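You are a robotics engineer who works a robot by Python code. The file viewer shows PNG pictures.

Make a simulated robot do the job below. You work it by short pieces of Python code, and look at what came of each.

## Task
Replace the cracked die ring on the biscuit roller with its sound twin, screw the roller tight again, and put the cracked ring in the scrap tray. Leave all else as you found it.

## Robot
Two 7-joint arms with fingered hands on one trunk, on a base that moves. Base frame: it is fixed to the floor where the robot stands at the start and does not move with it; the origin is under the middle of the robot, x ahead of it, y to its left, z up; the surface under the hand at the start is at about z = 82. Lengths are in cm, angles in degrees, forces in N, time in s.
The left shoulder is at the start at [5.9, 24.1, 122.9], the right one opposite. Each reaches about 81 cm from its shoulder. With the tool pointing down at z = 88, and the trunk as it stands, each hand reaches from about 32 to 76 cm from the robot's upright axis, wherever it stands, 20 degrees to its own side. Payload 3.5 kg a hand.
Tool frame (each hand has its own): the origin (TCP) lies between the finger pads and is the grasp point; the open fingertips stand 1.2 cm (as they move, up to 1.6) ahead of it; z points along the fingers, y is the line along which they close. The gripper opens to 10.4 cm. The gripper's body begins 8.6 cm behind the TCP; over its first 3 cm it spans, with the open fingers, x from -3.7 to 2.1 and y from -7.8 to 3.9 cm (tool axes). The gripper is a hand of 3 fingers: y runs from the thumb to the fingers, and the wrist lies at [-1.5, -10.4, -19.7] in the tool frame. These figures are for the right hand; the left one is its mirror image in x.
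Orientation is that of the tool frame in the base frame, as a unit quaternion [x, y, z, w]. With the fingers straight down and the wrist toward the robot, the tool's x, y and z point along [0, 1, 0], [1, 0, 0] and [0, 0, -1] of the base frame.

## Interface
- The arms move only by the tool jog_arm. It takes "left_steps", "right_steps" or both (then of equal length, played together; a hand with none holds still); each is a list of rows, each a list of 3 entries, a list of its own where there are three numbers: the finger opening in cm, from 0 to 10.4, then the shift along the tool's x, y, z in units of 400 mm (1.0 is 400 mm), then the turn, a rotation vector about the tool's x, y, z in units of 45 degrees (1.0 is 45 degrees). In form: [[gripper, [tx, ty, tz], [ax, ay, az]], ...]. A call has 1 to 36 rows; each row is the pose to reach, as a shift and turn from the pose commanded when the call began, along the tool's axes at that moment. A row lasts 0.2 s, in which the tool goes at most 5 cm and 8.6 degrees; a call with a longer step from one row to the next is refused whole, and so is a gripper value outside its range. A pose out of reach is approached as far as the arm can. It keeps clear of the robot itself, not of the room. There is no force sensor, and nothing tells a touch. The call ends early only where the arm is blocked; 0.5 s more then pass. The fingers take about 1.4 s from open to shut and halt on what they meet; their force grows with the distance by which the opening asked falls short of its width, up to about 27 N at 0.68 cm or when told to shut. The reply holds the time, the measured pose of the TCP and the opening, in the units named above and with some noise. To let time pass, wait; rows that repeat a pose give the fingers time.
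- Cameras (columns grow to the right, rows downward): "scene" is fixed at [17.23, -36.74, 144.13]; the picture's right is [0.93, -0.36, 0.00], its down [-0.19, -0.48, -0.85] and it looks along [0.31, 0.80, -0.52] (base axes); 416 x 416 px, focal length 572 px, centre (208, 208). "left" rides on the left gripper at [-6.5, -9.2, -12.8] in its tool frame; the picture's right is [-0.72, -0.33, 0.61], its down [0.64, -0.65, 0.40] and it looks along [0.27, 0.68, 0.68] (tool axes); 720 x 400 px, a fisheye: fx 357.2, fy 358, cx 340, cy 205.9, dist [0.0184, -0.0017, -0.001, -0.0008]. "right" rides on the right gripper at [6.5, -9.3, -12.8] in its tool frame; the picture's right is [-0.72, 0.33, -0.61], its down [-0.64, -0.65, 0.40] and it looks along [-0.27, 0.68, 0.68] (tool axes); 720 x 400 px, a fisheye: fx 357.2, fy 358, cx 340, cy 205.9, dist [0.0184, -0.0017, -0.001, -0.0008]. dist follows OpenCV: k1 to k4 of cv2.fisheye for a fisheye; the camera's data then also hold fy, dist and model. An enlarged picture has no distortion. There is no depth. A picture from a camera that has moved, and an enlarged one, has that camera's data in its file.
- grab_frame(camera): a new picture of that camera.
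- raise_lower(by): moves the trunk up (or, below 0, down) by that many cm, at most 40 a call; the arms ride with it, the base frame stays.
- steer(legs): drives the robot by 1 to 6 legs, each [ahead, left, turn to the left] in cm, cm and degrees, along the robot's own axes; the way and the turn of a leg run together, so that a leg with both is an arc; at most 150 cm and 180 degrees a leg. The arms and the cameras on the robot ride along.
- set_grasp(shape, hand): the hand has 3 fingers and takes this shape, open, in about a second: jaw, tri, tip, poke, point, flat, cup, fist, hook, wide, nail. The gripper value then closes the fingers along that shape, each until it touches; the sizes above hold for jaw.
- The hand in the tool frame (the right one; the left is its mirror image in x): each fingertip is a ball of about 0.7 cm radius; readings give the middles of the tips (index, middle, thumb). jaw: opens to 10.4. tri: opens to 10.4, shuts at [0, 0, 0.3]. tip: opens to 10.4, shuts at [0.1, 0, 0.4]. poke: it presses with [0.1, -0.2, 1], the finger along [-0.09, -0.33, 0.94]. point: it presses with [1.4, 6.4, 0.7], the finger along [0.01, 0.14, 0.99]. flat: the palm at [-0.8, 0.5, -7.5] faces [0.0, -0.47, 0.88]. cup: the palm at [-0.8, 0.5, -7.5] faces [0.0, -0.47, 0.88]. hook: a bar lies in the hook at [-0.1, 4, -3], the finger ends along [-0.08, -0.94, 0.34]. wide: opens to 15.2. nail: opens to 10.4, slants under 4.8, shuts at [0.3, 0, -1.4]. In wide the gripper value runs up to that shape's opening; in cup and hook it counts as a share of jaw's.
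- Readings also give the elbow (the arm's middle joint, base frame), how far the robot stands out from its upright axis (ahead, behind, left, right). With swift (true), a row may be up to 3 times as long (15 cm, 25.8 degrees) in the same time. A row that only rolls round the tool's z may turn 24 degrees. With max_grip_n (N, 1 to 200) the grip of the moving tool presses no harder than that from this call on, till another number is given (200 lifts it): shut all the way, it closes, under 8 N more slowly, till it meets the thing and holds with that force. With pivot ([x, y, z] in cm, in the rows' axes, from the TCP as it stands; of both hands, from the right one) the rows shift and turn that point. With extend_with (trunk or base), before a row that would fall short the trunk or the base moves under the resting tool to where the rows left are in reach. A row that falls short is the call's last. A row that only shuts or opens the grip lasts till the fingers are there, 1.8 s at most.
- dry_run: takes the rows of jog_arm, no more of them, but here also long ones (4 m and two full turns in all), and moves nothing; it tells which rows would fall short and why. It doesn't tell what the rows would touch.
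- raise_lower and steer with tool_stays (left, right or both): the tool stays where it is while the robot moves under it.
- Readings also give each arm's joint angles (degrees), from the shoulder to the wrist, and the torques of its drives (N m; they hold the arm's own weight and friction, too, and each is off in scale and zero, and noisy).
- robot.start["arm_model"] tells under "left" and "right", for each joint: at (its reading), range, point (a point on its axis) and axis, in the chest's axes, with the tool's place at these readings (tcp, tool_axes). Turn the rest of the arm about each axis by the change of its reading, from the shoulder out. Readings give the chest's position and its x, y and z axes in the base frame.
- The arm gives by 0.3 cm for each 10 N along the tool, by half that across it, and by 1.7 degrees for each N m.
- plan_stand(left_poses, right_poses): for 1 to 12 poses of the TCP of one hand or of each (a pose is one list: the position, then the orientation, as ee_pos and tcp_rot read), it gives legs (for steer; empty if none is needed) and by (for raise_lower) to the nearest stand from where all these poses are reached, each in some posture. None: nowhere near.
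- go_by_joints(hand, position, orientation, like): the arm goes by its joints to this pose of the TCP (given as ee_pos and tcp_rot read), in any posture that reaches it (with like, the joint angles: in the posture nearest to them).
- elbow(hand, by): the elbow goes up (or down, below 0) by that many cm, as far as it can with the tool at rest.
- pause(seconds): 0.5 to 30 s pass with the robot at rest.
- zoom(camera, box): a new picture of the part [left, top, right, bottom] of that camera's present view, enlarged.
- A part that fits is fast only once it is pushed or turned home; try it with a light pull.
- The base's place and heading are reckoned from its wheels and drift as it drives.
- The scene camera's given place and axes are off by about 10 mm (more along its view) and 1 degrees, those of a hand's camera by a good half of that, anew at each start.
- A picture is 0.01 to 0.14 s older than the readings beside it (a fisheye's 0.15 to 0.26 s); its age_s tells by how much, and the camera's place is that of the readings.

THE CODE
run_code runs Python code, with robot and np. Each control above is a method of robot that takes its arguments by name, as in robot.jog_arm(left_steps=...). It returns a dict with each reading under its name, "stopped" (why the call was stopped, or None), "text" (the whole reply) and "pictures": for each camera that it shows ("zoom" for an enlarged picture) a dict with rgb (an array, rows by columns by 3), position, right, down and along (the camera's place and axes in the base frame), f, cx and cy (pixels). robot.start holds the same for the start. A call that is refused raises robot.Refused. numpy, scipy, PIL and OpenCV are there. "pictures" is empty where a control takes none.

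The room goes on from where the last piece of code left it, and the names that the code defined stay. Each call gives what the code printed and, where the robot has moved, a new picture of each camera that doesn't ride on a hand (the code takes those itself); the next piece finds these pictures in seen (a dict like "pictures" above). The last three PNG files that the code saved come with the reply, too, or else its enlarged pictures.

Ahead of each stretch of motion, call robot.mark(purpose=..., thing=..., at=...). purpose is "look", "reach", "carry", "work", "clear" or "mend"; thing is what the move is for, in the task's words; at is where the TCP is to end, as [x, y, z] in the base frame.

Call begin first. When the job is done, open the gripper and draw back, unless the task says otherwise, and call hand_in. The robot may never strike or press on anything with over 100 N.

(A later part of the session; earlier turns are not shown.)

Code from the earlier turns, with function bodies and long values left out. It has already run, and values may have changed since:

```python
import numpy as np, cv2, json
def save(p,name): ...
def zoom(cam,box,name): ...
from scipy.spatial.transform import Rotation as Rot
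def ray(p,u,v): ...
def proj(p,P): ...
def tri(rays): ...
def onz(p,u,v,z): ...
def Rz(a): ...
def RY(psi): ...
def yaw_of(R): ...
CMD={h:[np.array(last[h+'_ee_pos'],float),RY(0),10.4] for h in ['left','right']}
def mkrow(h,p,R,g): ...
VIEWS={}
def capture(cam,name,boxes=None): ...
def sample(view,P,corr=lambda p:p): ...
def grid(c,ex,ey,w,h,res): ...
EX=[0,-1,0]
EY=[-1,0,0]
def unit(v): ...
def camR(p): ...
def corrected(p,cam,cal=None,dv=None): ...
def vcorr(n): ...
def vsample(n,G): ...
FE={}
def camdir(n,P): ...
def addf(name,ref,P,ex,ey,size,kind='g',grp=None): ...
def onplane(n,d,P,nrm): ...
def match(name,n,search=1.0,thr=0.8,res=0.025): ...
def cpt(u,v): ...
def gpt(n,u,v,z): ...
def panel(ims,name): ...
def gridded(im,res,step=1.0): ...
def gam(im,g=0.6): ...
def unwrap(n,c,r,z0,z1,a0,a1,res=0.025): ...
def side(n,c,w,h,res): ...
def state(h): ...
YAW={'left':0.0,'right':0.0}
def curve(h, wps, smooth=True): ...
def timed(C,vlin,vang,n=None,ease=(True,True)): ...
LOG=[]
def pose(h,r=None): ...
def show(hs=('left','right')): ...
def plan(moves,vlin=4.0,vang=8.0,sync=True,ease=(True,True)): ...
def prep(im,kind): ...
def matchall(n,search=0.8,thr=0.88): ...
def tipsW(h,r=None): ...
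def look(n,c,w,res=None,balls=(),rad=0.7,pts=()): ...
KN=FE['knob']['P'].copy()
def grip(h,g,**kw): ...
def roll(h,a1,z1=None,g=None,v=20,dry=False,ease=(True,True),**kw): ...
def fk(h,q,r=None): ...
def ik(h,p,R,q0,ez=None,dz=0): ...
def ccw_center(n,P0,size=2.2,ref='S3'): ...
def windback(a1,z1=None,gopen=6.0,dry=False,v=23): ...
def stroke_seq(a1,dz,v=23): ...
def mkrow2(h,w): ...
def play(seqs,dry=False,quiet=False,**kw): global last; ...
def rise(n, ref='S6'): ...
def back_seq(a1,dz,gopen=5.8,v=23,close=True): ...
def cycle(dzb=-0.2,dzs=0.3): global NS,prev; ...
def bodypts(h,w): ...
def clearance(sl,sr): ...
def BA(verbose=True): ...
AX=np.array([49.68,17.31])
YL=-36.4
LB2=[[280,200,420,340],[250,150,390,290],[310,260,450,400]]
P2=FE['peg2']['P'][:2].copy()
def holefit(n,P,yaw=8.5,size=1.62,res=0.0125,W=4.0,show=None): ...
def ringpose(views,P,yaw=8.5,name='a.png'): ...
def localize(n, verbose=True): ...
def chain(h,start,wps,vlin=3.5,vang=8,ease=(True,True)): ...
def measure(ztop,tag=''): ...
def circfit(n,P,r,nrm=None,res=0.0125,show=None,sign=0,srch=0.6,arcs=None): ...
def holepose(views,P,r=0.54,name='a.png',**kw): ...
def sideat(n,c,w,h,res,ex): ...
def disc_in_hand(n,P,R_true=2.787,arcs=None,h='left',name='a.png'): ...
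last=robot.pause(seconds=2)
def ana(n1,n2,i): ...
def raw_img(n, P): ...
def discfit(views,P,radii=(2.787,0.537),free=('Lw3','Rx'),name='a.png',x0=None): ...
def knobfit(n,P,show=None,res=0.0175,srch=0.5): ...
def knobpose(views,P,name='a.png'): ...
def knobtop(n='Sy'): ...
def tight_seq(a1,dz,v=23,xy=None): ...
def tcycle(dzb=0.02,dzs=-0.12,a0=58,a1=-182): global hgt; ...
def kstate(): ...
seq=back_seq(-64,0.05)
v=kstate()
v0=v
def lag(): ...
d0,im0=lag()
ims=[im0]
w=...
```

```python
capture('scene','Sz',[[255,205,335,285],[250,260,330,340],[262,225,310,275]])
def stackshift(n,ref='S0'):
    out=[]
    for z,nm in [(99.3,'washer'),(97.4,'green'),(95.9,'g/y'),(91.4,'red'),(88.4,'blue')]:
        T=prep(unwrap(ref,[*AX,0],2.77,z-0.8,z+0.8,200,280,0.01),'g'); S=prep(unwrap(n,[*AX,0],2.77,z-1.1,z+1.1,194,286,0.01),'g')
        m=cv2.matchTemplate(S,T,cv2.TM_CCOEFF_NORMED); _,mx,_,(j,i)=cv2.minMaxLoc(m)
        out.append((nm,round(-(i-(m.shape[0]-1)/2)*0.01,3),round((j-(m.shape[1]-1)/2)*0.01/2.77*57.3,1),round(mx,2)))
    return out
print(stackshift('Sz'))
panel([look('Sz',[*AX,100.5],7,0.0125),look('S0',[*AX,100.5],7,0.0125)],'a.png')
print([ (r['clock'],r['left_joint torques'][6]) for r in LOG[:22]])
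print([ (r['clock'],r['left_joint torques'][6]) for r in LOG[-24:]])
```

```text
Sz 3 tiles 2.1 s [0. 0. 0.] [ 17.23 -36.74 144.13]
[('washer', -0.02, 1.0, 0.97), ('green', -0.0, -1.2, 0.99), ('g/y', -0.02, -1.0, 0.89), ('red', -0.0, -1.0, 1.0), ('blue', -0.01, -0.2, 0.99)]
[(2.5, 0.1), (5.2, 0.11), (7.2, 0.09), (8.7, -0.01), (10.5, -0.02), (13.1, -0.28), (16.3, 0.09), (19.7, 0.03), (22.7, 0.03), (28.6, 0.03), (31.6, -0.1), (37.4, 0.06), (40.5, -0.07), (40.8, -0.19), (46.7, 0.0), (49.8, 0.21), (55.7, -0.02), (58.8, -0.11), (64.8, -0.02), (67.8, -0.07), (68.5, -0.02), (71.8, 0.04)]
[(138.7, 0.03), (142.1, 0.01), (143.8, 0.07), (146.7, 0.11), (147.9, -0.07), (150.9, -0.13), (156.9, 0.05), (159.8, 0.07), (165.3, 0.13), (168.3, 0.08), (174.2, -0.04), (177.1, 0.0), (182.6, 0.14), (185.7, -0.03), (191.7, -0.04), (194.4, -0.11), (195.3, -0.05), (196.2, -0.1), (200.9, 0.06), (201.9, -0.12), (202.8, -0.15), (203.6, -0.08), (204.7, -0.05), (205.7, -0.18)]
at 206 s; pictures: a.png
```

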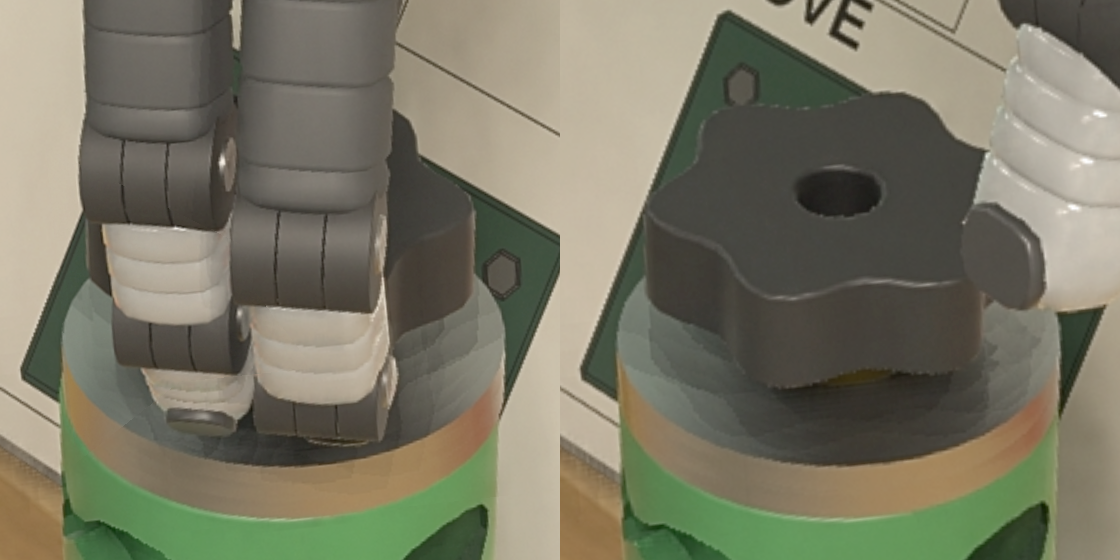

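```python
ims=[]
for i in range(3):
    w=state('left')
    r=play({'left':[[*w[:3],w[3]-a,0] for a in (6,12,15)]},quiet=True); d,im=lag(); ims.append(im)
    if d>8 or r['stopped']: break
panel(ims,'a.png'); kstate()
capture('scene','Sz',[[255,205,335,285],[250,260,330,340],[262,225,310,275]]); print(stackshift('Sz'))
panel([look('Sz',[*AX,100.5],7,0.0125),look('S0',[*AX,100.5],7,0.0125)],'b.png')
```

```text
Lx 1 tiles 2.4 s [0. 0. 0.] [ 53.83  27.84 114.17]
   valley 36.5 score 1.29 lag to cmd 2.5 hand yaw -145.8 tq [13.18, 0.75, 5.09, -1.17, 0.1, -1.1, -0.19] tips [[-0.61, 2.53, 0.38], [1.03, 2.5, 0.39], [0.06, -2.49, 0.13]]
Lx 1 tiles 2.5 s [0. 0. 0.] [ 56.45  26.4  114.15]
   valley 23.2 score 1.33 lag to cmd 4.2 hand yaw -160.6 tq [14.18, 2.08, 4.31, -1.49, -0.38, -1.28, -0.15] tips [[-0.61, 2.53, 0.38], [1.03, 2.5, 0.39], [-0.13, -2.51, 0.2]]
Lx 1 tiles 2.3 s [0. 0. 0.] [ 58.52  24.4  114.14]
   valley 7.3 score 1.28 lag to cmd 3.3 hand yaw -175.5 tq [13.63, 1.86, 3.25, -1.51, -0.62, -1.17, -0.07] tips [[-0.45, 2.51, 0.37], [1.03, 2.5, 0.39], [-0.13, -2.51, 0.2]]
Sy 1 tiles 0.9 s [0. 0. 0.] [ 17.23 -36.74 144.13]
   height -0.035 valley 8.4 score 1.33 hand yaw -175.5 cmd -176.0 tq [13.63, 1.86, 3.25, -1.51, -0.62, -1.17, -0.07] tips [[-0.45, 2.51, 0.37], [1.03, 2.5, 0.39], [-0.13, -2.51, 0.2]]
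Sz 3 tiles 1.1 s [0. 0. 0.] [ 17.23 -36.74 144.13]
[('washer', -0.04, 3.5, 0.97), ('green', -0.01, -1.7, 0.99), ('g/y', -0.04, -1.4, 0.89), ('red', -0.01, -1.2, 1.0), ('blue', -0.01, -0.4, 0.99)]
at 209 s; pictures: scene, a.png, b.png
```

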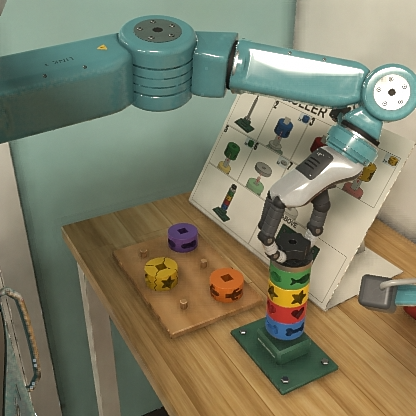

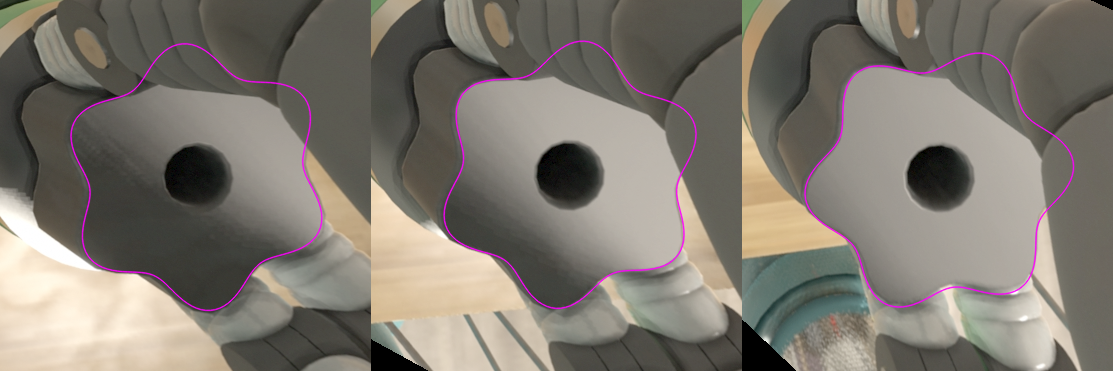

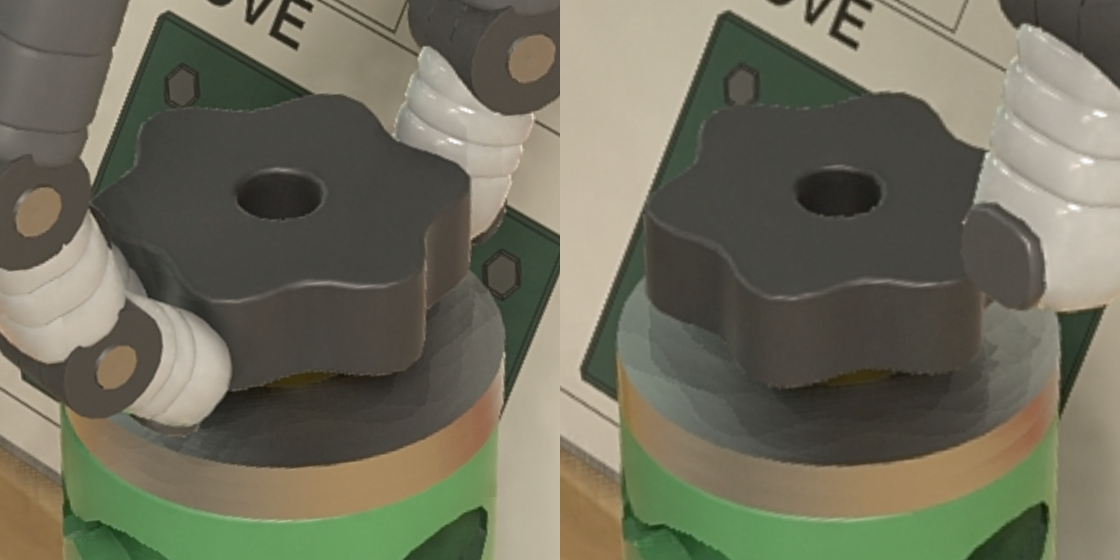

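```python
seq=back_seq(5.5,0.0)
robot.mark(purpose='reach',thing='knob of the roller (last stroke)',at=list(map(float,seq[-1][:3])))
play({'left':seq},quiet=True); kstate(); d,im=lag(); ims=[im]
robot.mark(purpose='work',thing='knob of the roller (tighten)',at=list(map(float,seq[-1][:3])))
for i in range(3):
    w=state('left')
    r=play({'left':[[*w[:3],w[3]-a,0] for a in (6,14,21,25)]},quiet=True); d,im=lag(); ims.append(im); kstate()
    if abs(d)>7 or r['stopped']: break
panel(ims,'a.png')
capture('scene','Sz',[[255,205,335,285],[250,260,330,340],[262,225,310,275]]); print(stackshift('Sz'))
panel([look('Sz',[*AX,100.5],7,0.0125),look('S0',[*AX,100.5],7,0.0125)],'b.png')
```

```text
Sy 1 tiles 1.1 s [0. 0. 0.] [ 17.23 -36.74 144.13]
   height -0.042 valley 10.0 score 1.41 hand yaw 5.7 cmd 5.5 tq [9.07, -0.35, 5.64, -0.53, -0.42, 0.1, 0.09] tips [[-0.57, 2.42, 0.35], [1.09, 2.46, 0.36], [-0.11, -2.61, 0.32]]
Lx 1 tiles 2.1 s [0. 0. 0.] [ 41.18   9.98 114.27]
   valley 9.4 score 1.28 lag to cmd 3.9 hand yaw 5.7 tq [9.07, -0.35, 5.64, -0.53, -0.42, 0.1, 0.09] tips [[-0.57, 2.42, 0.35], [1.09, 2.46, 0.36], [-0.11, -2.61, 0.32]]
Lx 1 tiles 2.1 s [0. 0. 0.] [ 38.96  14.27 114.15]
   valley 55.7 score 1.25 lag to cmd 15.2 hand yaw -18.8 tq [8.86, -1.54, 5.89, 0.71, 0.14, 1.21, -0.31] tips [[-0.47, 2.51, 0.38], [1.09, 2.21, 0.4], [-0.6, -2.6, 0.29]]
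Sy 1 tiles 2.1 s [0. 0. 0.] [ 17.23 -36.74 144.13]
   height -0.042 valley 55.1 score 1.41 hand yaw -18.8 cmd -19.5 tq [8.86, -1.54, 5.89, 0.71, 0.14, 1.21, -0.31] tips [[-0.47, 2.51, 0.38], [1.09, 2.21, 0.4], [-0.6, -2.6, 0.29]]
Sz 3 tiles 1.6 s [0. 0. 0.] [ 17.23 -36.74 144.13]
[('washer', -0.04, 2.9, 0.98), ('green', -0.02, -1.9, 0.99), ('g/y', -0.04, -1.7, 0.89), ('red', -0.01, -1.2, 1.0), ('blue', -0.01, -0.4, 0.99)]
at 215 s; pictures: scene, a.png, b.png
```

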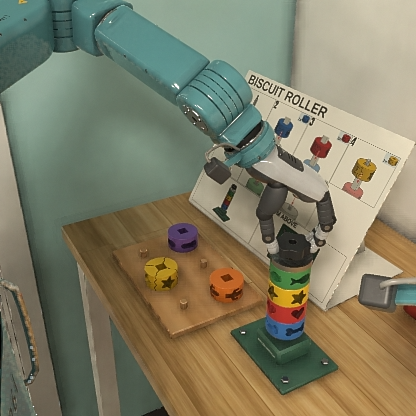

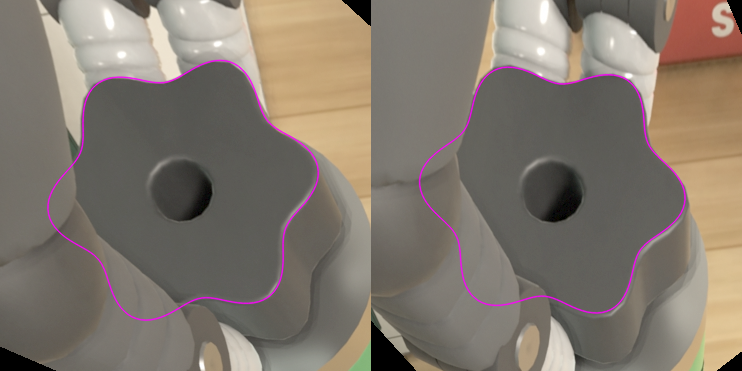

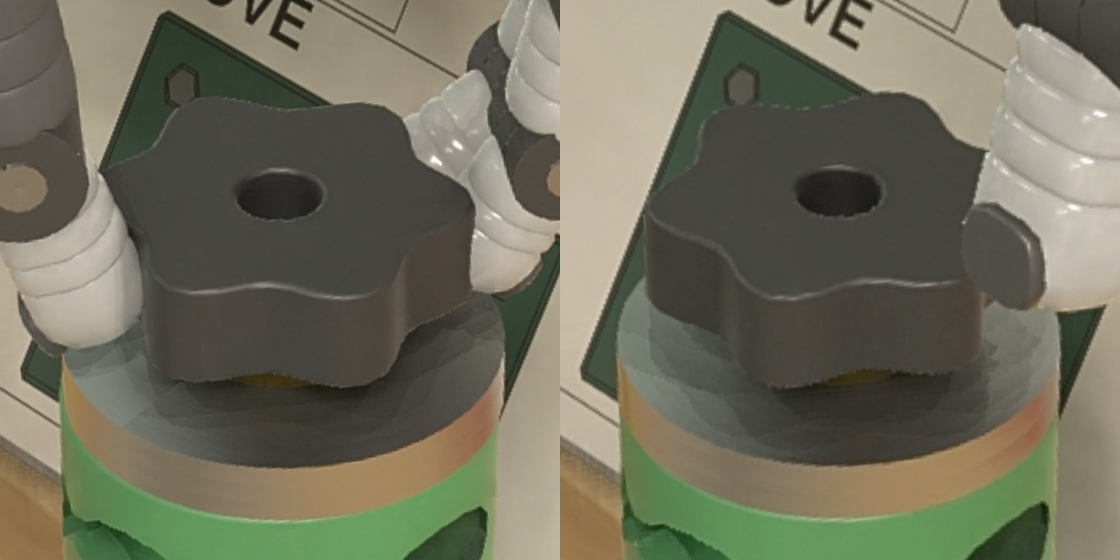

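```python
TC=np.array([78.3,11.3])
panel([gridded(gam(vsample(n,grid([*TC,z],EX,EY,22,20,0.04))),0.04,2.0) for n,z in [('L0',86.0),('R0',86.0)]],'a.png')
panel([gridded(gam(vsample(n,grid([*TC,z],EX,EY,22,20,0.04))),0.04,2.0) for n,z in [('L0',82.3),('R0',82.3)]],'b.png')
capture('scene','Sx',[[125,235,205,315]]); CR,a,s,sc=holefit('Sx',[*P2,86.15]); print(CR,a,sc)
for yaw in (8,25):
    q=Rot.from_matrix(RY(yaw)).as_quat()
    r=robot.plan_stand(left_poses=[[77.8,11.0,84.6,*map(float,q)],[77.8,11.0,91,*map(float,q)]]); print(yaw,r['text'])
```

```text
Sx 1 tiles 0.7 s [0. 0. 0.] [ 17.23 -36.74 144.13]
[37.29 38.25 86.15] 9.365609403626356 0.8971668481826782
8 legs: [[15.0, 0.0, 0.0]]
by: -10.0
25 legs: [[15.0, -7.5, 0.0]]
by: -10.0
at 215 s; pictures: scene, a.png, b.png
```

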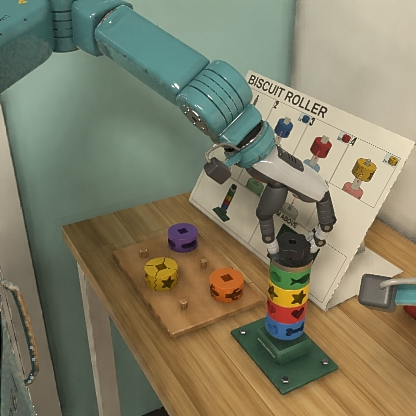

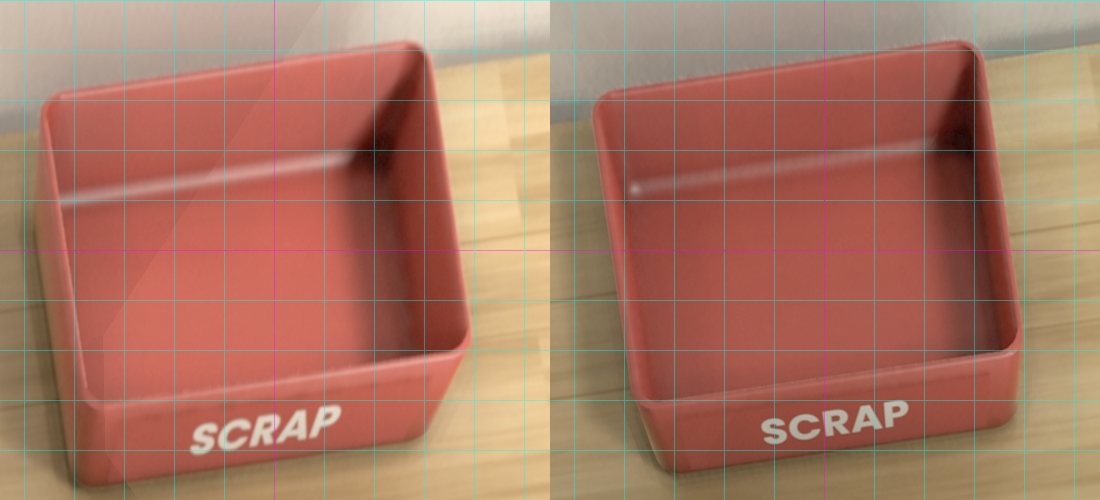

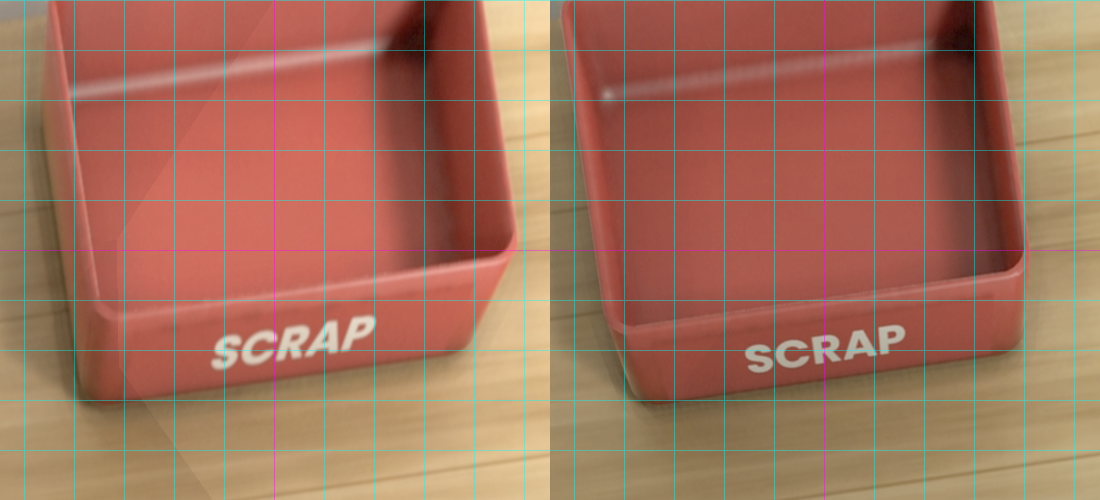

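```python
w0=state('left'); w0[4]=6.4
GC=CR[:2]+[0.2,-0.05]
sl=[w0]+chain('left',w0,[[49.6,17.5,104.6,-21,6.8],[45.0,25.0,104,-28,7.0],[39.0,36.0,96,YL,7.0],[*GC,89.5,YL,7.0],[*GC,85.15,YL,7.0]],3.3)
print(np.array(sl))
if play({'left':sl},dry=True):
    robot.mark(purpose='reach',thing='cracked yellow die ring',at=[*CR[:2],85.2])
    play({'left':sl})
    capture('left','Lx',LB2);capture('scene','Sx',[[125,220,205,300],[255,205,335,285],[250,260,330,340]])
    Q=ringpose(['Sx','Lx'],[*CR[:2],86.15],name='c.png')
    T=tipsW('left')
    panel([look('Sx',[*CR[:2],86],11,balls=T),look('Lx',[*CR[:2],86],11,balls=T),look('Sx',[*AX,99],11)],'b.png'); kstate()
    Gr=grid([45,-35,82],EX,EY,110,110,0.2)
    panel([vsample(n,Gr) for n in ['L1','L2']],'a.png')
```

```text
[[ 49.76  17.35 101.45 -19.5    6.4 ]
 [ 49.74  17.37 102.71 -19.89   6.55]
 [ 49.27  17.97 104.58 -21.95   6.86]
 [ 47.61  20.63 104.41 -24.54   6.95]
 [ 45.99  23.32 104.19 -26.66   6.99]
 [ 44.42  26.02 103.79 -28.87   7.  ]
 [ 43.01  28.62 102.74 -31.19   7.  ]
 [ 41.73  31.05 101.2  -33.32   7.  ]
 [ 40.55  33.28  99.32 -35.09   7.  ]
 [ 39.46  35.24  97.12 -36.24   7.  ]
 [ 38.48  36.78  94.56 -36.4    7.  ]
 [ 37.72  37.88  91.72 -36.4    7.  ]
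 [ 37.49  38.2   88.61 -36.4    7.  ]
 [ 37.49  38.2   86.25 -36.4    7.  ]
 [ 37.49  38.2   85.15 -36.4    7.  ]]
15 rows: every row is in reach
t 219.7 base [-0.03, -0.21, -0.2] chest [3.98, -0.05, 122.48]
left pos [37.28 38.18 85.09] err [-0.21 -0.02 -0.06] yaw -36.5 roterr [-0.26 -0.   -0.11] gap 7.09 
   tips [[-0.62, 4.15, 0.39], [1.09, 4.18, 0.42], [0.01, -4.26, 0.31]] 
   q [97.5, 90.2, -127.3, 113.9, 87.4, -20.9, -19.2] tq [4.16, 0.23, 5.06, 0.43, 0.15, 0.44, -0.03] elbow [8.56, 54.35, 120.57]
Lx 3 tiles 4.5 s [0. 0. 0.] [25.93 38.46 98.05]
Sx 3 tiles 1.5 s [0. 0. 0.] [ 17.23 -36.74 144.13]
   Sx [37.29 38.25 86.15] yaw 9.3 size 1.637 score 0.86
   Lx [37.19 38.42 86.15] yaw 8.7 size 1.636 score 0.92
   tri [37.33 38.42 86.01] [0.01 0.01]
Sy 1 tiles 0.5 s [0. 0. 0.] [ 17.23 -36.74 144.13]
   height -0.042 valley 54.4 score 1.34 hand yaw -36.5 cmd -36.4 tq [4.16, 0.23, 5.06, 0.43, 0.15, 0.44, -0.03] tips [[-0.62, 4.15, 0.39], [1.09, 4.18, 0.42], [0.01, -4.26, 0.31]]
at 220 s; pictures: scene, c.png, b.png, a.png
```

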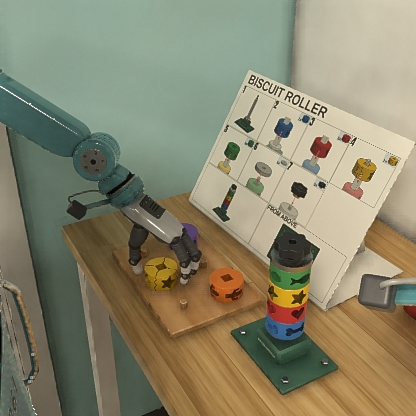

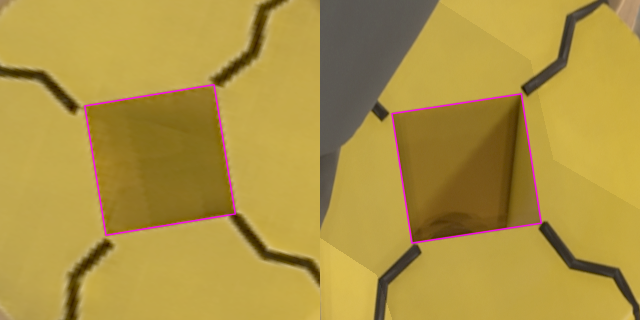

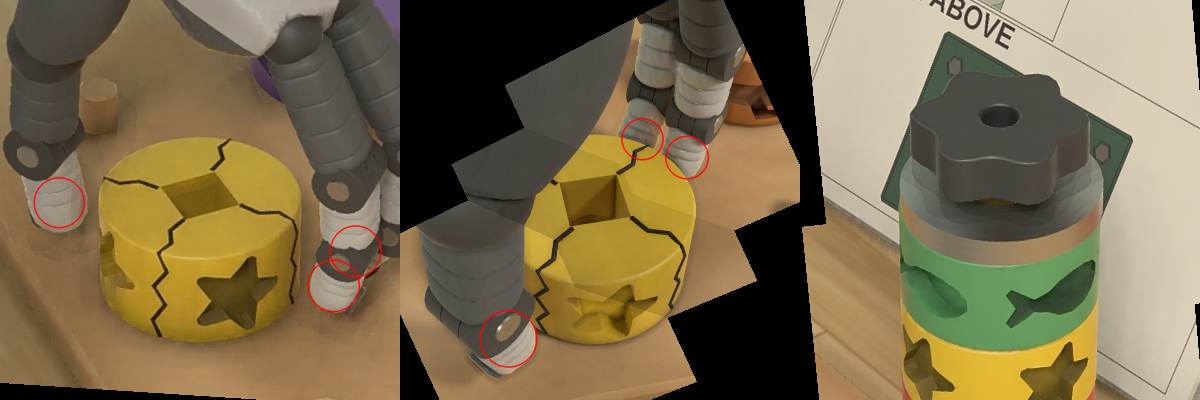

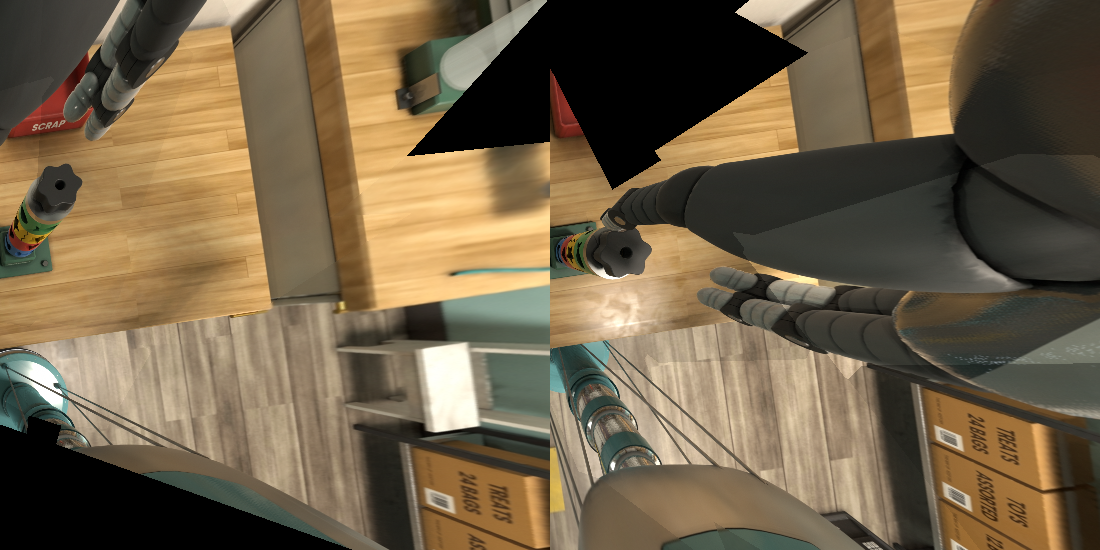

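```python
w=state('left'); w[4]=0
play({'left':[w]},max_grip_n=20)
if 4.3<last['left_finger_gap']<5.5:
    s1=[[*GC,z,YL,0] for z in (85.6,86.7,88.4)]
    sl=s1+chain('left',s1[-1],[[38.2,37.2,93,-34,0],[42.0,31.5,102.5,-22,0],[47.0,25.5,107.5,-8,0]],3.3,ease=(False,True))
    if play({'left':sl},dry=True):
        robot.mark(purpose='carry',thing='cracked yellow die ring (to the scrap tray)',at=[79.0,11.3,84.5])
        play({'left':sl})
        if last['left_finger_gap']>4.2:
            r=robot.steer(legs=[[12.5,0,0]]); last=r; print(r['stopped']); print(r['text'])
            capture('left','Lt'); save(VIEWS['Lt']['full'],'a.png')
```

```text
t 221.4 base [-0.03, -0.21, -0.2] chest [3.99, -0.05, 122.48]
left pos [37.3  38.2  85.11] err [-0.19 -0.   -0.04] yaw -36.5 roterr [-0.26 -0.   -0.11] gap 4.68 
   tips [[-0.62, 3.05, 0.42], [1.13, 2.83, 0.47], [0.04, -3.44, 0.28]] 
   q [97.5, 90.2, -127.2, 113.8, 87.4, -21.0, -19.2] tq [4.3, 0.38, 5.0, 0.5, 0.04, 0.48, 0.11] elbow [8.56, 54.35, 120.57]
12 rows: every row is in reach
t 224.2 base [-0.03, -0.21, -0.2] chest [4.01, 0.13, 123.01]
left pos [ 47.04  25.47 107.33] err [ 0.04 -0.03 -0.17] yaw -7.9 roterr [-0.01 -0.16  0.13] gap 4.57 
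   tips [[-0.62, 3.05, 0.42], [1.13, 2.83, 0.47], [0.04, -3.44, 0.28]] 
   q [111.6, 66.7, -98.5, 125.9, 67.9, -68.5, 56.6] tq [8.06, -0.67, 6.28, -0.66, -0.35, 0.47, -0.02] elbow [19.87, 50.54, 126.11]
None
clock: 225.9
left_ee_pos: [59.48, 25.52, 107.48]
left_tcp_rot: [0.754, 0.656, 0.001, 0.001]
left_finger_gap: 4.57
left_shape: jaw
left_fingertips: [[-0.62, 3.05, 0.42], [1.13, 2.83, 0.47], [0.04, -3.44, 0.28]]
left_joint angles: [111.6, 66.8, -98.5, 126.0, 67.9, -68.4, 56.4]
left_joint torques: [7.6, -0.98, 5.92, -0.82, -0.35, 0.44, 0.08]
left_elbow: [32.36, 50.64, 125.85]
right_ee_pos: [59.41, -11.85, 108.87]
right_tcp_rot: [0.31, 0.951, -0.001, -0.001]
right_finger_gap: 0.0
right_shape: jaw
right_fingertips: [[0.85, 0.3, 0.39], [-1.09, 0.31, 0.27], [-0.1, -0.19, 0.13]]
right_joint angles: [98.0, 48.9, -80.9, 113.2, -92.0, 62.9, -168.0]
right_joint torques: [12.31, 0.26, 6.55, 1.24, -0.19, -0.72, 0.28]
right_elbow: [40.67, -44.94, 124.21]
trunk travel left (down, up): [-32.4, 43.0]
robot x, y, heading: [12.97, -0.13, -0.1]
stands out: [53.6, 24.0, 57.2, 51.5]
chest position: [16.46, 0.07, 123.06]
chest axes: [[0.9941, 0.0007, -0.1084], [-0.0007, 1.0, 0.0], [0.1084, 0.0001, 0.9941]]
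Lt 15 tiles 16.4 s [0. 0. 0.] [ 49.48  20.39 120.23]
at 226 s; pictures: scene, a.png
```

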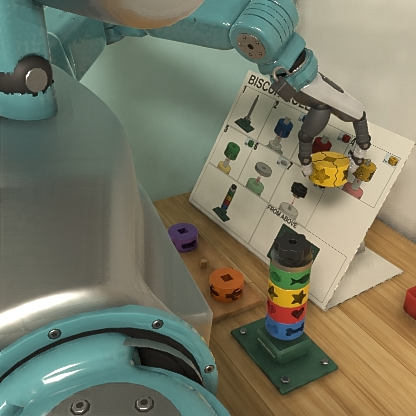

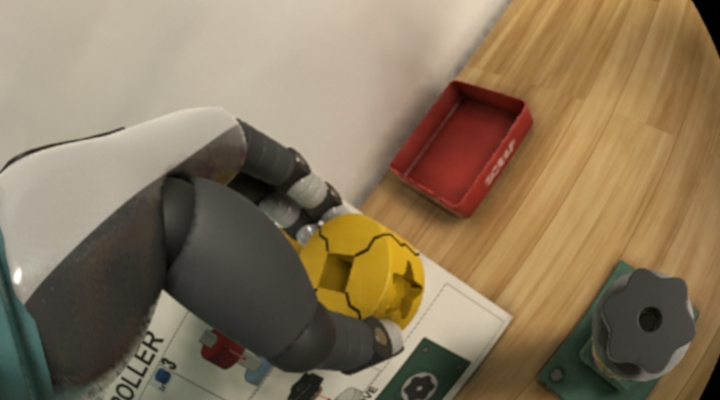

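```python
pl,Rl=pose('left'); pr,Rr=pose('right')
CMD['left']=[pl.copy(),RY(-7.9),0]; YAW['left']=-7.9
CMD['right']=[pr.copy(),RY(53.9),0]; YAW['right']=53.9
knobpose(['Lt'],[*AX,101.78],name='c.png')
panel([gridded(gam(vsample('Lt',grid([79.35,12.05,86],EX,EY,22,20,0.04))),0.04,2.0)],'a.png')
TT=np.array([79.0,11.3])
sl=chain('left',state('left'),[[65,17.5,107,0,0],[74,12.3,101.5,7,0],[78.5,11.4,94.5,10,0],[*TT,90.0,10,0]],3.3)
ok=play({'left':list(sl)+[[*TT,87,10,0],[*TT,84.4,10,0]]},dry=True)
def segd(a,b,p):
    t=np.clip((p-a)@(b-a)/((b-a)@(b-a)),0,1); return np.linalg.norm(a+t*(b-a)-p)
for ez in (None,):
    q=np.array(last['left_joint angles'],float)
    for w in list(sl)+[[*TT,87,10,0],[*TT,84.4,10,0]]:
        q,c=ik('left',np.array(w[:3]),RY(w[3]),q); _,_,pts=fk('left',q)
    print(q.round(0),'elbow',pts[3],'wrist',pts[5],'forearm to knob',segd(pts[3],pts[5],np.array([*AX,101.8])))
```

```text
Lt [ 49.54  17.34 101.78] valley 55.3 scale 1.032 score 1.48
15 rows: every row is in reach
[  82.    9. -105.   50.   52.  -50.   73.] elbow [ 47.54  26.26 114.74] wrist [ 68.45  10.98 104.13] forearm to knob 11.06096630295229
at 226 s; pictures: scene, c.png, a.png
```

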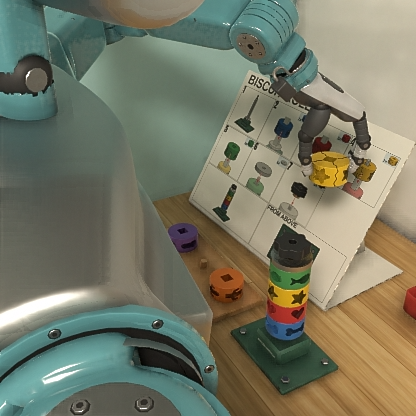

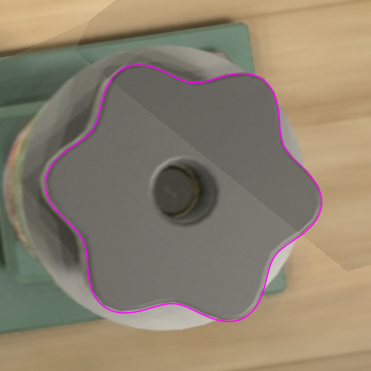

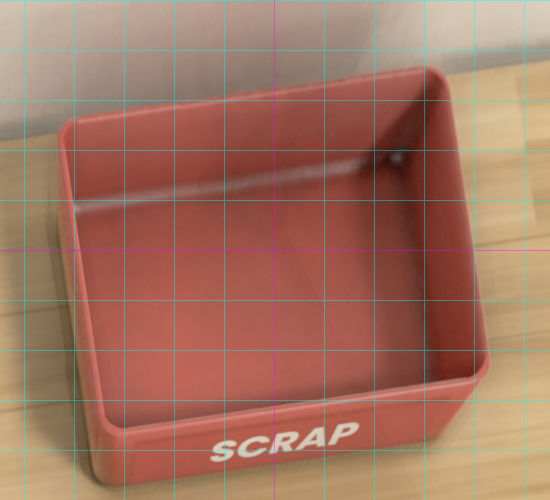

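```python
TT=np.array([79.3,11.7])
sl=chain('left',state('left'),[[65,17.5,107,0,0],[74,12.6,101.5,6,0],[78.8,11.8,94.5,8.5,0],[*TT,89.0,8.5,0]],3.3)
if play({'left':sl},dry=True):
    play({'left':sl})
    capture('left','Lt'); save(VIEWS['Lt']['full'],'b.png')
    capture('right','Rt'); save(VIEWS['Rt']['full'],'c.png')
    panel([gridded(gam(vsample('Lt',grid([*pose('left')[0][:2],86],EX,EY,22,20,0.04))),0.04,2.0)],'a.png')
```

```text
13 rows: every row is in reach
t 228.9 base [13.01, -0.13, -0.1] chest [16.46, 0.02, 123.06]
left pos [79.55 11.67 89.  ] err [ 0.25 -0.03  0.  ] yaw 8.4 roterr [-0.22 -0.26 -0.06] gap 4.56 
   tips [[-0.62, 3.05, 0.42], [1.17, 2.86, 0.38], [0.04, -3.44, 0.28]] 
   q [86.6, 13.0, -103.0, 56.6, 53.6, -53.7, 70.6] tq [13.2, 0.04, 4.55, -0.44, -0.37, 0.32, 0.11] elbow [47.94, 28.32, 117.34]
Lt 15 tiles 22.9 s [0. 0. 0.] [ 71.42   3.92 101.87]
Rt 15 tiles 20.8 s [0. 0. 0.] [ 49.03 -15.51 121.6 ]
at 229 s; pictures: scene, b.png, c.png, a.png
```

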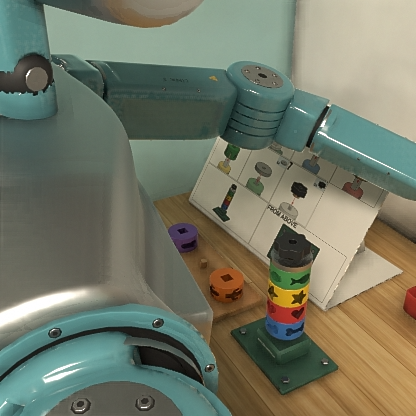

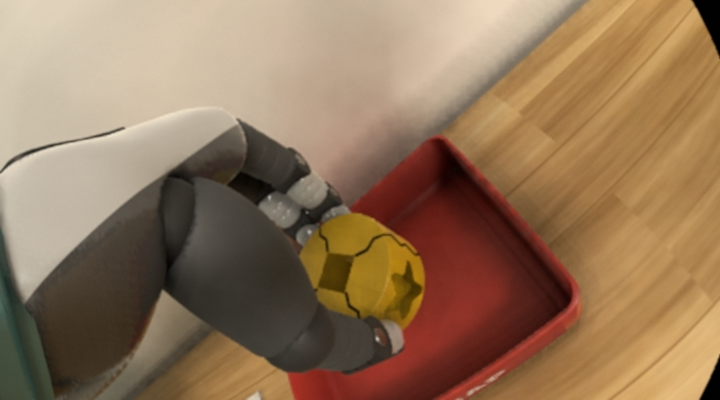

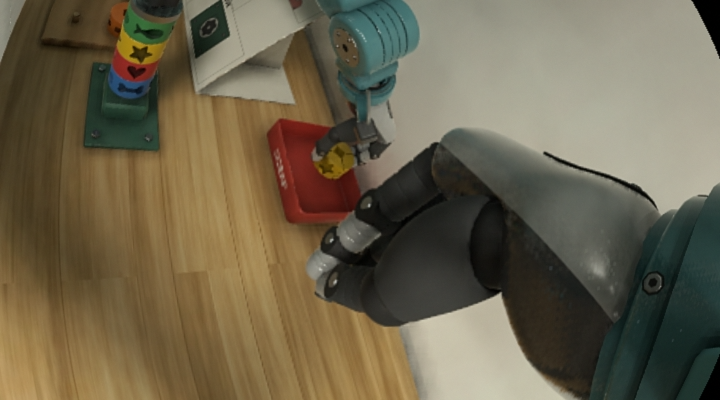

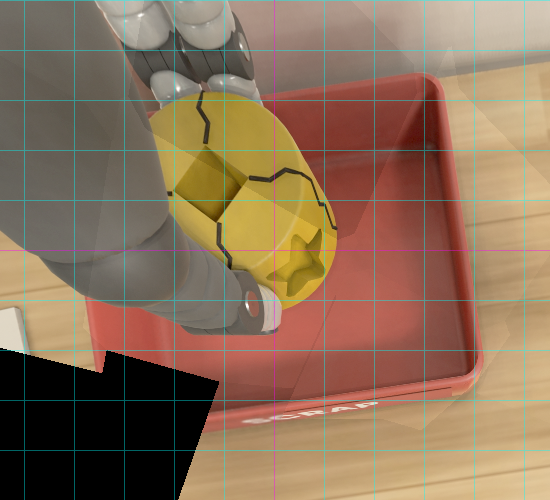

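```python
T2=TT+[-0.25,0]
play({'left':[[*T2,z,8.5,0] for z in (88.2,86.6,85.2,84.5,84.22)]})
play({'left':[[*T2,84.22,8.5,6.6]]})
capture('left','Lx',[[240,130,480,370]]);capture('right','Rx',[[260,100,400,240]])
panel([look('Lx',[*T2,84],14),look('Rx',[*T2,84],20)],'a.png')
```

```text
t 230.2 base [13.01, -0.13, -0.1] chest [16.44, 0.01, 123.06]
left pos [79.35 11.57 84.34] err [ 0.3  -0.13  0.12] yaw 8.4 roterr [-0.3  -0.35 -0.15] gap 4.56 
   tips [[-0.62, 3.05, 0.42], [1.17, 2.86, 0.38], [0.04, -3.44, 0.28]] 
   q [81.1, 10.3, -103.2, 50.4, 50.3, -49.2, 71.1] tq [11.82, 0.15, 3.75, -0.59, -0.24, 0.11, -0.03] elbow [47.58, 26.71, 114.36]
t 231.4 base [13.01, -0.13, -0.1] chest [16.45, 0.02, 123.06]
left pos [79.2  11.56 84.25] err [ 0.15 -0.14  0.03] yaw 8.4 roterr [-0.3  -0.35 -0.15] gap 6.58 
   tips [[-0.59, 4.04, 0.39], [1.07, 3.99, 0.43], [0.06, -4.18, 0.29]] 
   q [81.0, 10.2, -103.2, 50.2, 50.3, -49.1, 71.1] tq [13.02, -0.38, 3.91, -0.5, -0.25, 0.23, 0.04] elbow [47.74, 26.8, 114.3]
Lx 1 tiles 2.2 s [0. 0. 0.] [71.1   3.89 97.11]
Rx 1 tiles 2.0 s [0. 0. 0.] [ 49.03 -15.51 121.6 ]
at 231 s; pictures: scene, a.png
```

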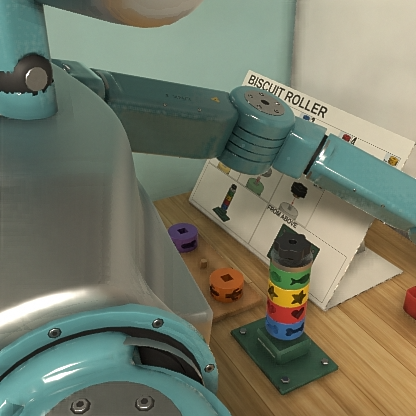

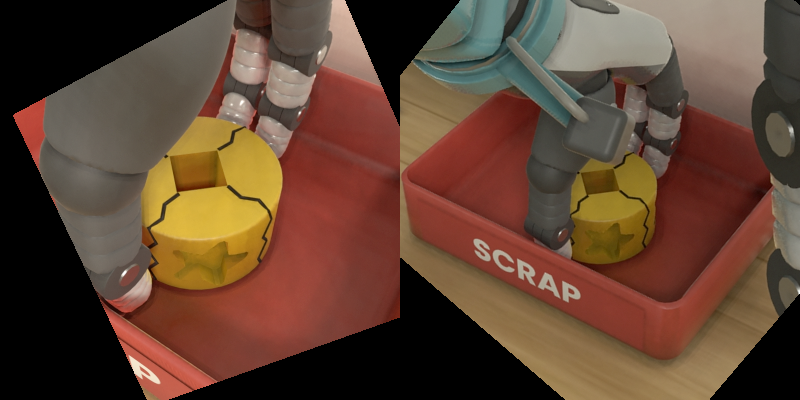

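```python
sl=chain('left',state('left'),[[*T2,91,8.5,6.6],[75,11.8,102,6,9.0],[65,13.0,112,0,10.4]],3.5)
wr=state('right'); wr[4]=10.4
if play({'left':sl,'right':[wr]},dry=True):
    robot.mark(purpose='clear',thing='cracked ring in the scrap tray',at=[65,13,112])
    play({'left':sl,'right':[wr]},max_grip_n=200)
    capture('left','Lf');capture('right','Rf');capture('scene','Sf')
    kstate(); print(stackshift('Sf'))
    for k in ('orange','purple'): print(k,FE[k]['P'],holefit('Sf',FE[k]['P'])[:2])
    panel([look('Sf',[*AX,93],26,0.045),look('Rf',[*AX,93],26,0.045)],'a.png')
    panel([VIEWS['Lf']['full']['rgb'],VIEWS['Rf']['full']['rgb']],'b.png')
    panel([gridded(gam(vsample('Rf',grid([79.35,12.05,86],EX,EY,22,20,0.04))),0.04,2.0),look('Rf',[79,12,84],20,0.04)],'c.png')
```

```text
12 rows: every row is in reach
t 234.3 base [13.01, -0.13, -0.1] chest [16.41, 0.22, 123.52]
left pos [ 65.23  13.09 111.96] err [ 0.23  0.09 -0.04] yaw -0.2 roterr [ 0.08 -0.41 -0.16] gap 10.08 
   tips [[-0.57, 5.79, 0.33], [1.11, 6.04, 0.5], [-0.01, -5.96, 0.16]] 
   q [111.4, 37.1, -93.0, 109.1, 67.8, -80.6, 74.2] tq [10.16, -0.54, 5.91, -1.27, -0.3, 0.17, -0.02] elbow [43.31, 40.04, 130.06]
right pos [ 59.58 -11.94 108.82] err [ 0.17 -0.09 -0.05] yaw 53.9 roterr [-0.07  0.14 -0.01] gap 9.71 
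   tips [[0.64, 5.67, 0.28], [-1.06, 5.85, 0.43], [0.06, -5.94, 0.16]] 
   q [97.3, 48.9, -81.3, 113.1, -92.4, 62.3, -168.1] tq [12.75, -0.16, 6.55, 1.28, -0.14, -0.66, 0.3] elbow [40.22, -44.44, 124.37]
Lf 15 tiles 23.2 s [0. 0. 0.] [ 55.93   6.53 124.67]
Rf 15 tiles 19.4 s [0. 0. 0.] [ 49.03 -15.51 121.6 ]
Sf 16 tiles 8.0 s [0. 0. 0.] [ 17.23 -36.74 144.13]
Sy 1 tiles 0.9 s [0. 0. 0.] [ 17.23 -36.74 144.13]
   height -0.042 valley 56.8 score 1.32 hand yaw -0.2 cmd -3.885780586188048e-16 tq [10.16, -0.54, 5.91, -1.27, -0.3, 0.17, -0.02] tips [[-0.57, 5.79, 0.33], [1.11, 6.04, 0.5], [-0.01, -5.96, 0.16]]
[('washer', -0.03, 0.4, 0.98), ('green', -0.02, -1.7, 0.99), ('g/y', -0.03, -1.7, 0.89), ('red', -0.01, -1.2, 0.99), ('blue', -0.01, -0.4, 0.99)]
orange [46.48 31.56 86.16] (array([46.49, 31.61, 86.16]), np.float64(8.23959240766062))
purple [44.2  47.28 86.16] (array([44.17, 47.36, 86.16]), np.float64(8.590723403889607))
at 246 s; pictures: scene, a.png, b.png, c.png
```

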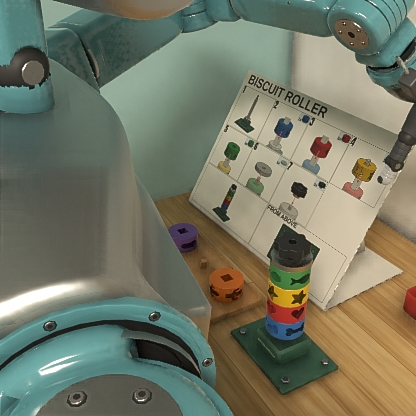

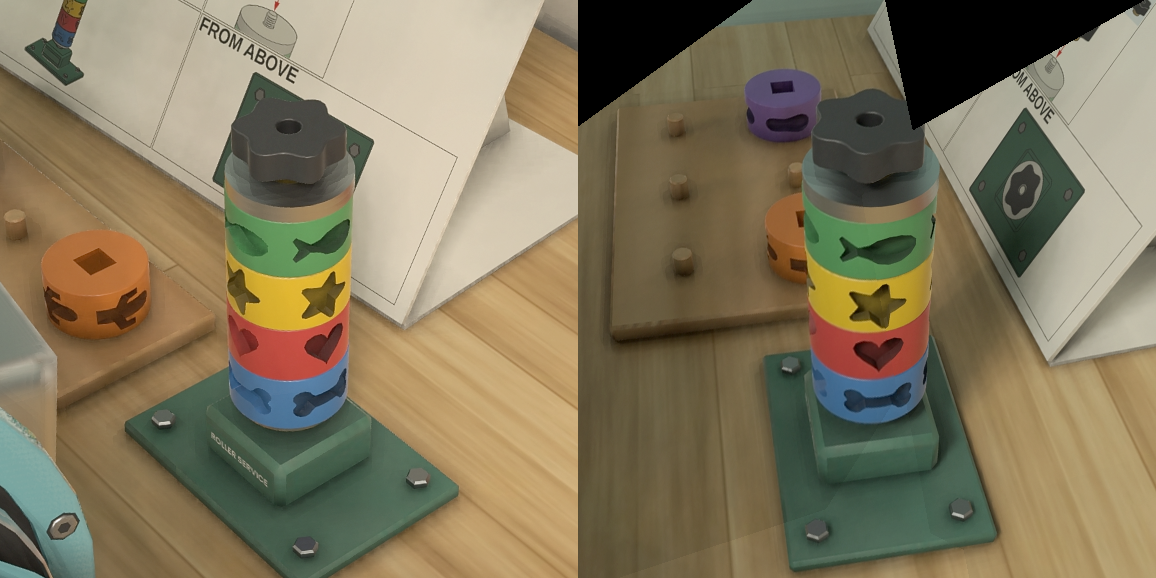

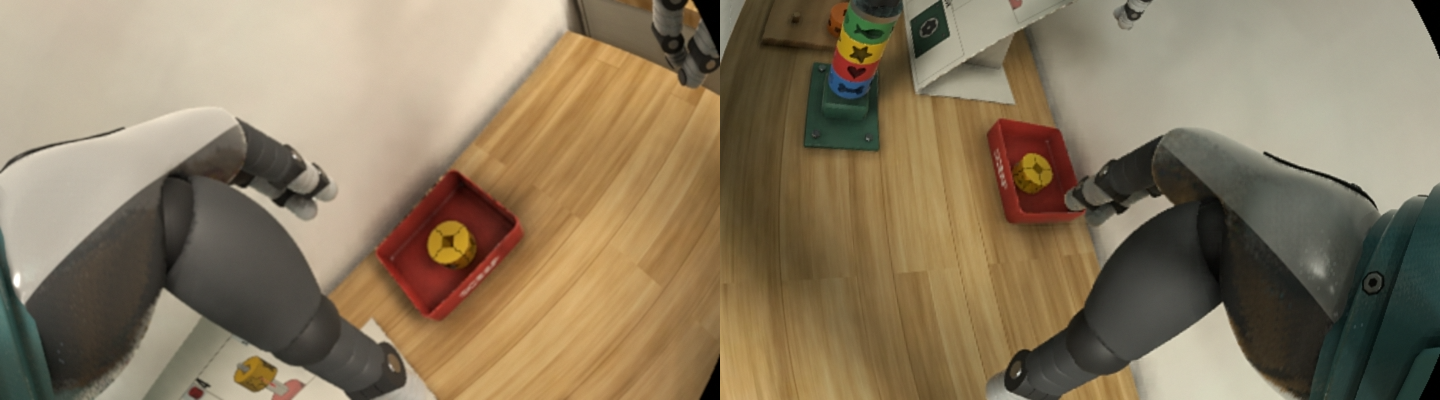

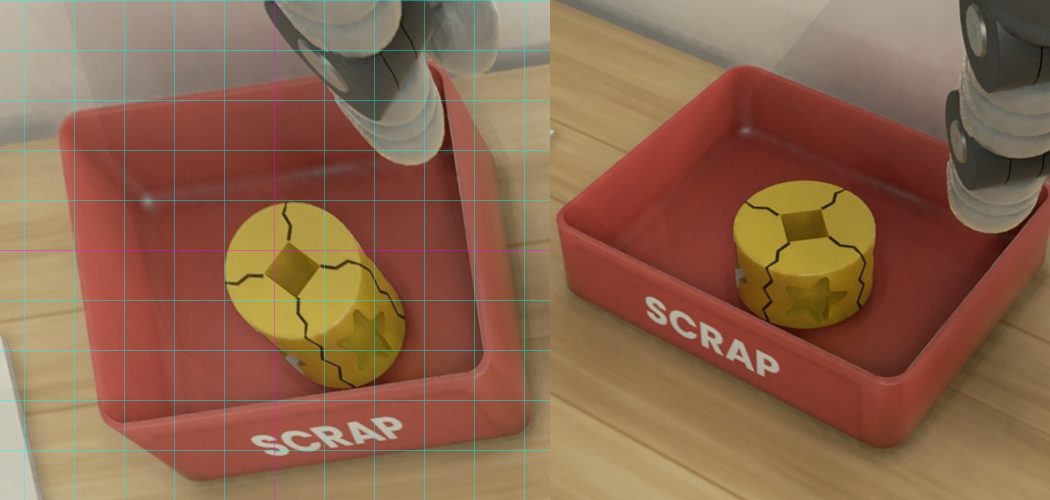

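```python
bx=[[262,222,322,282]]
capture('scene','Sa',bx)
last=robot.pause(seconds=10)
capture('scene','Sb',bx)
for n in ('Sz','Sf','Sa','Sb'): print(n,knobfit(n,[*AX,101.78],srch=0.1)[:2],ccw_center(n,KN)[0][2]-101.87)
g=lambda n:cv2.cvtColor(look(n,[*AX,100.8],7,0.0125),cv2.COLOR_RGB2GRAY)
panel([np.stack([g('Sz'),g('Sb'),g('Sb')],2),np.stack([g('Sa'),g('Sb'),g('Sb')],2)],'a.png'); show()
```

```text
Sa 1 tiles 2.2 s [0. 0. 0.] [ 17.23 -36.74 144.13]
Sb 1 tiles 1.1 s [0. 0. 0.] [ 17.23 -36.74 144.13]
Sz (array([ 49.67,  17.35, 101.78]), np.float64(54.94979755161816)) -0.04245554143159325
Sf (array([ 49.68,  17.32, 101.78]), np.float64(54.51413002814399)) -0.03518231159617358
Sa (array([ 49.67,  17.29, 101.78]), np.float64(56.91680645435416)) -0.04973036117951324
Sb (array([ 49.7 ,  17.3 , 101.78]), np.float64(55.288848222559935)) -0.04973036117951324
t 258.9 base [13.01, -0.13, -0.1] chest [16.39, 0.22, 123.52]
left pos [ 65.25  13.08 111.96] err [ 0.25  0.08 -0.04] yaw -0.2 roterr [ 0.08 -0.41 -0.16] gap 10.07 
   tips [[-0.57, 5.79, 0.33], [1.11, 6.04, 0.5], [0.01, -5.87, 0.19]] 
   q [111.4, 37.1, -93.0, 108.9, 67.9, -80.6, 74.1] tq [10.15, -0.15, 5.85, -1.19, -0.36, 0.2, 0.03] elbow [43.51, 39.97, 129.76]
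right pos [ 59.56 -11.94 108.83] err [ 0.15 -0.09 -0.04] yaw 53.9 roterr [-0.07  0.14 -0.01] gap 9.71 
   tips [[0.64, 5.67, 0.28], [-1.06, 5.85, 0.43], [0.06, -5.94, 0.16]] 
   q [97.3, 48.9, -81.3, 113.1, -92.4, 62.3, -168.1] tq [12.46, -0.06, 6.62, 1.29, -0.14, -0.7, 0.27] elbow [40.22, -44.44, 124.37]
at 259 s; pictures: scene, a.png
```

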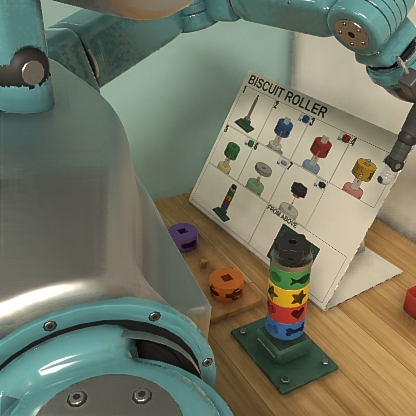

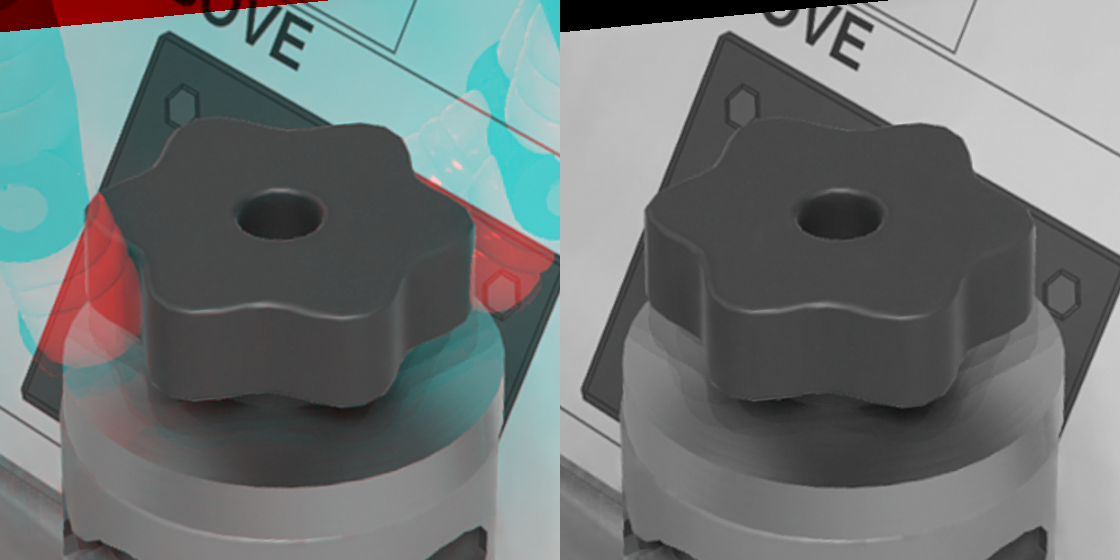

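Request:
hand_in()

```text
Handed in.
```

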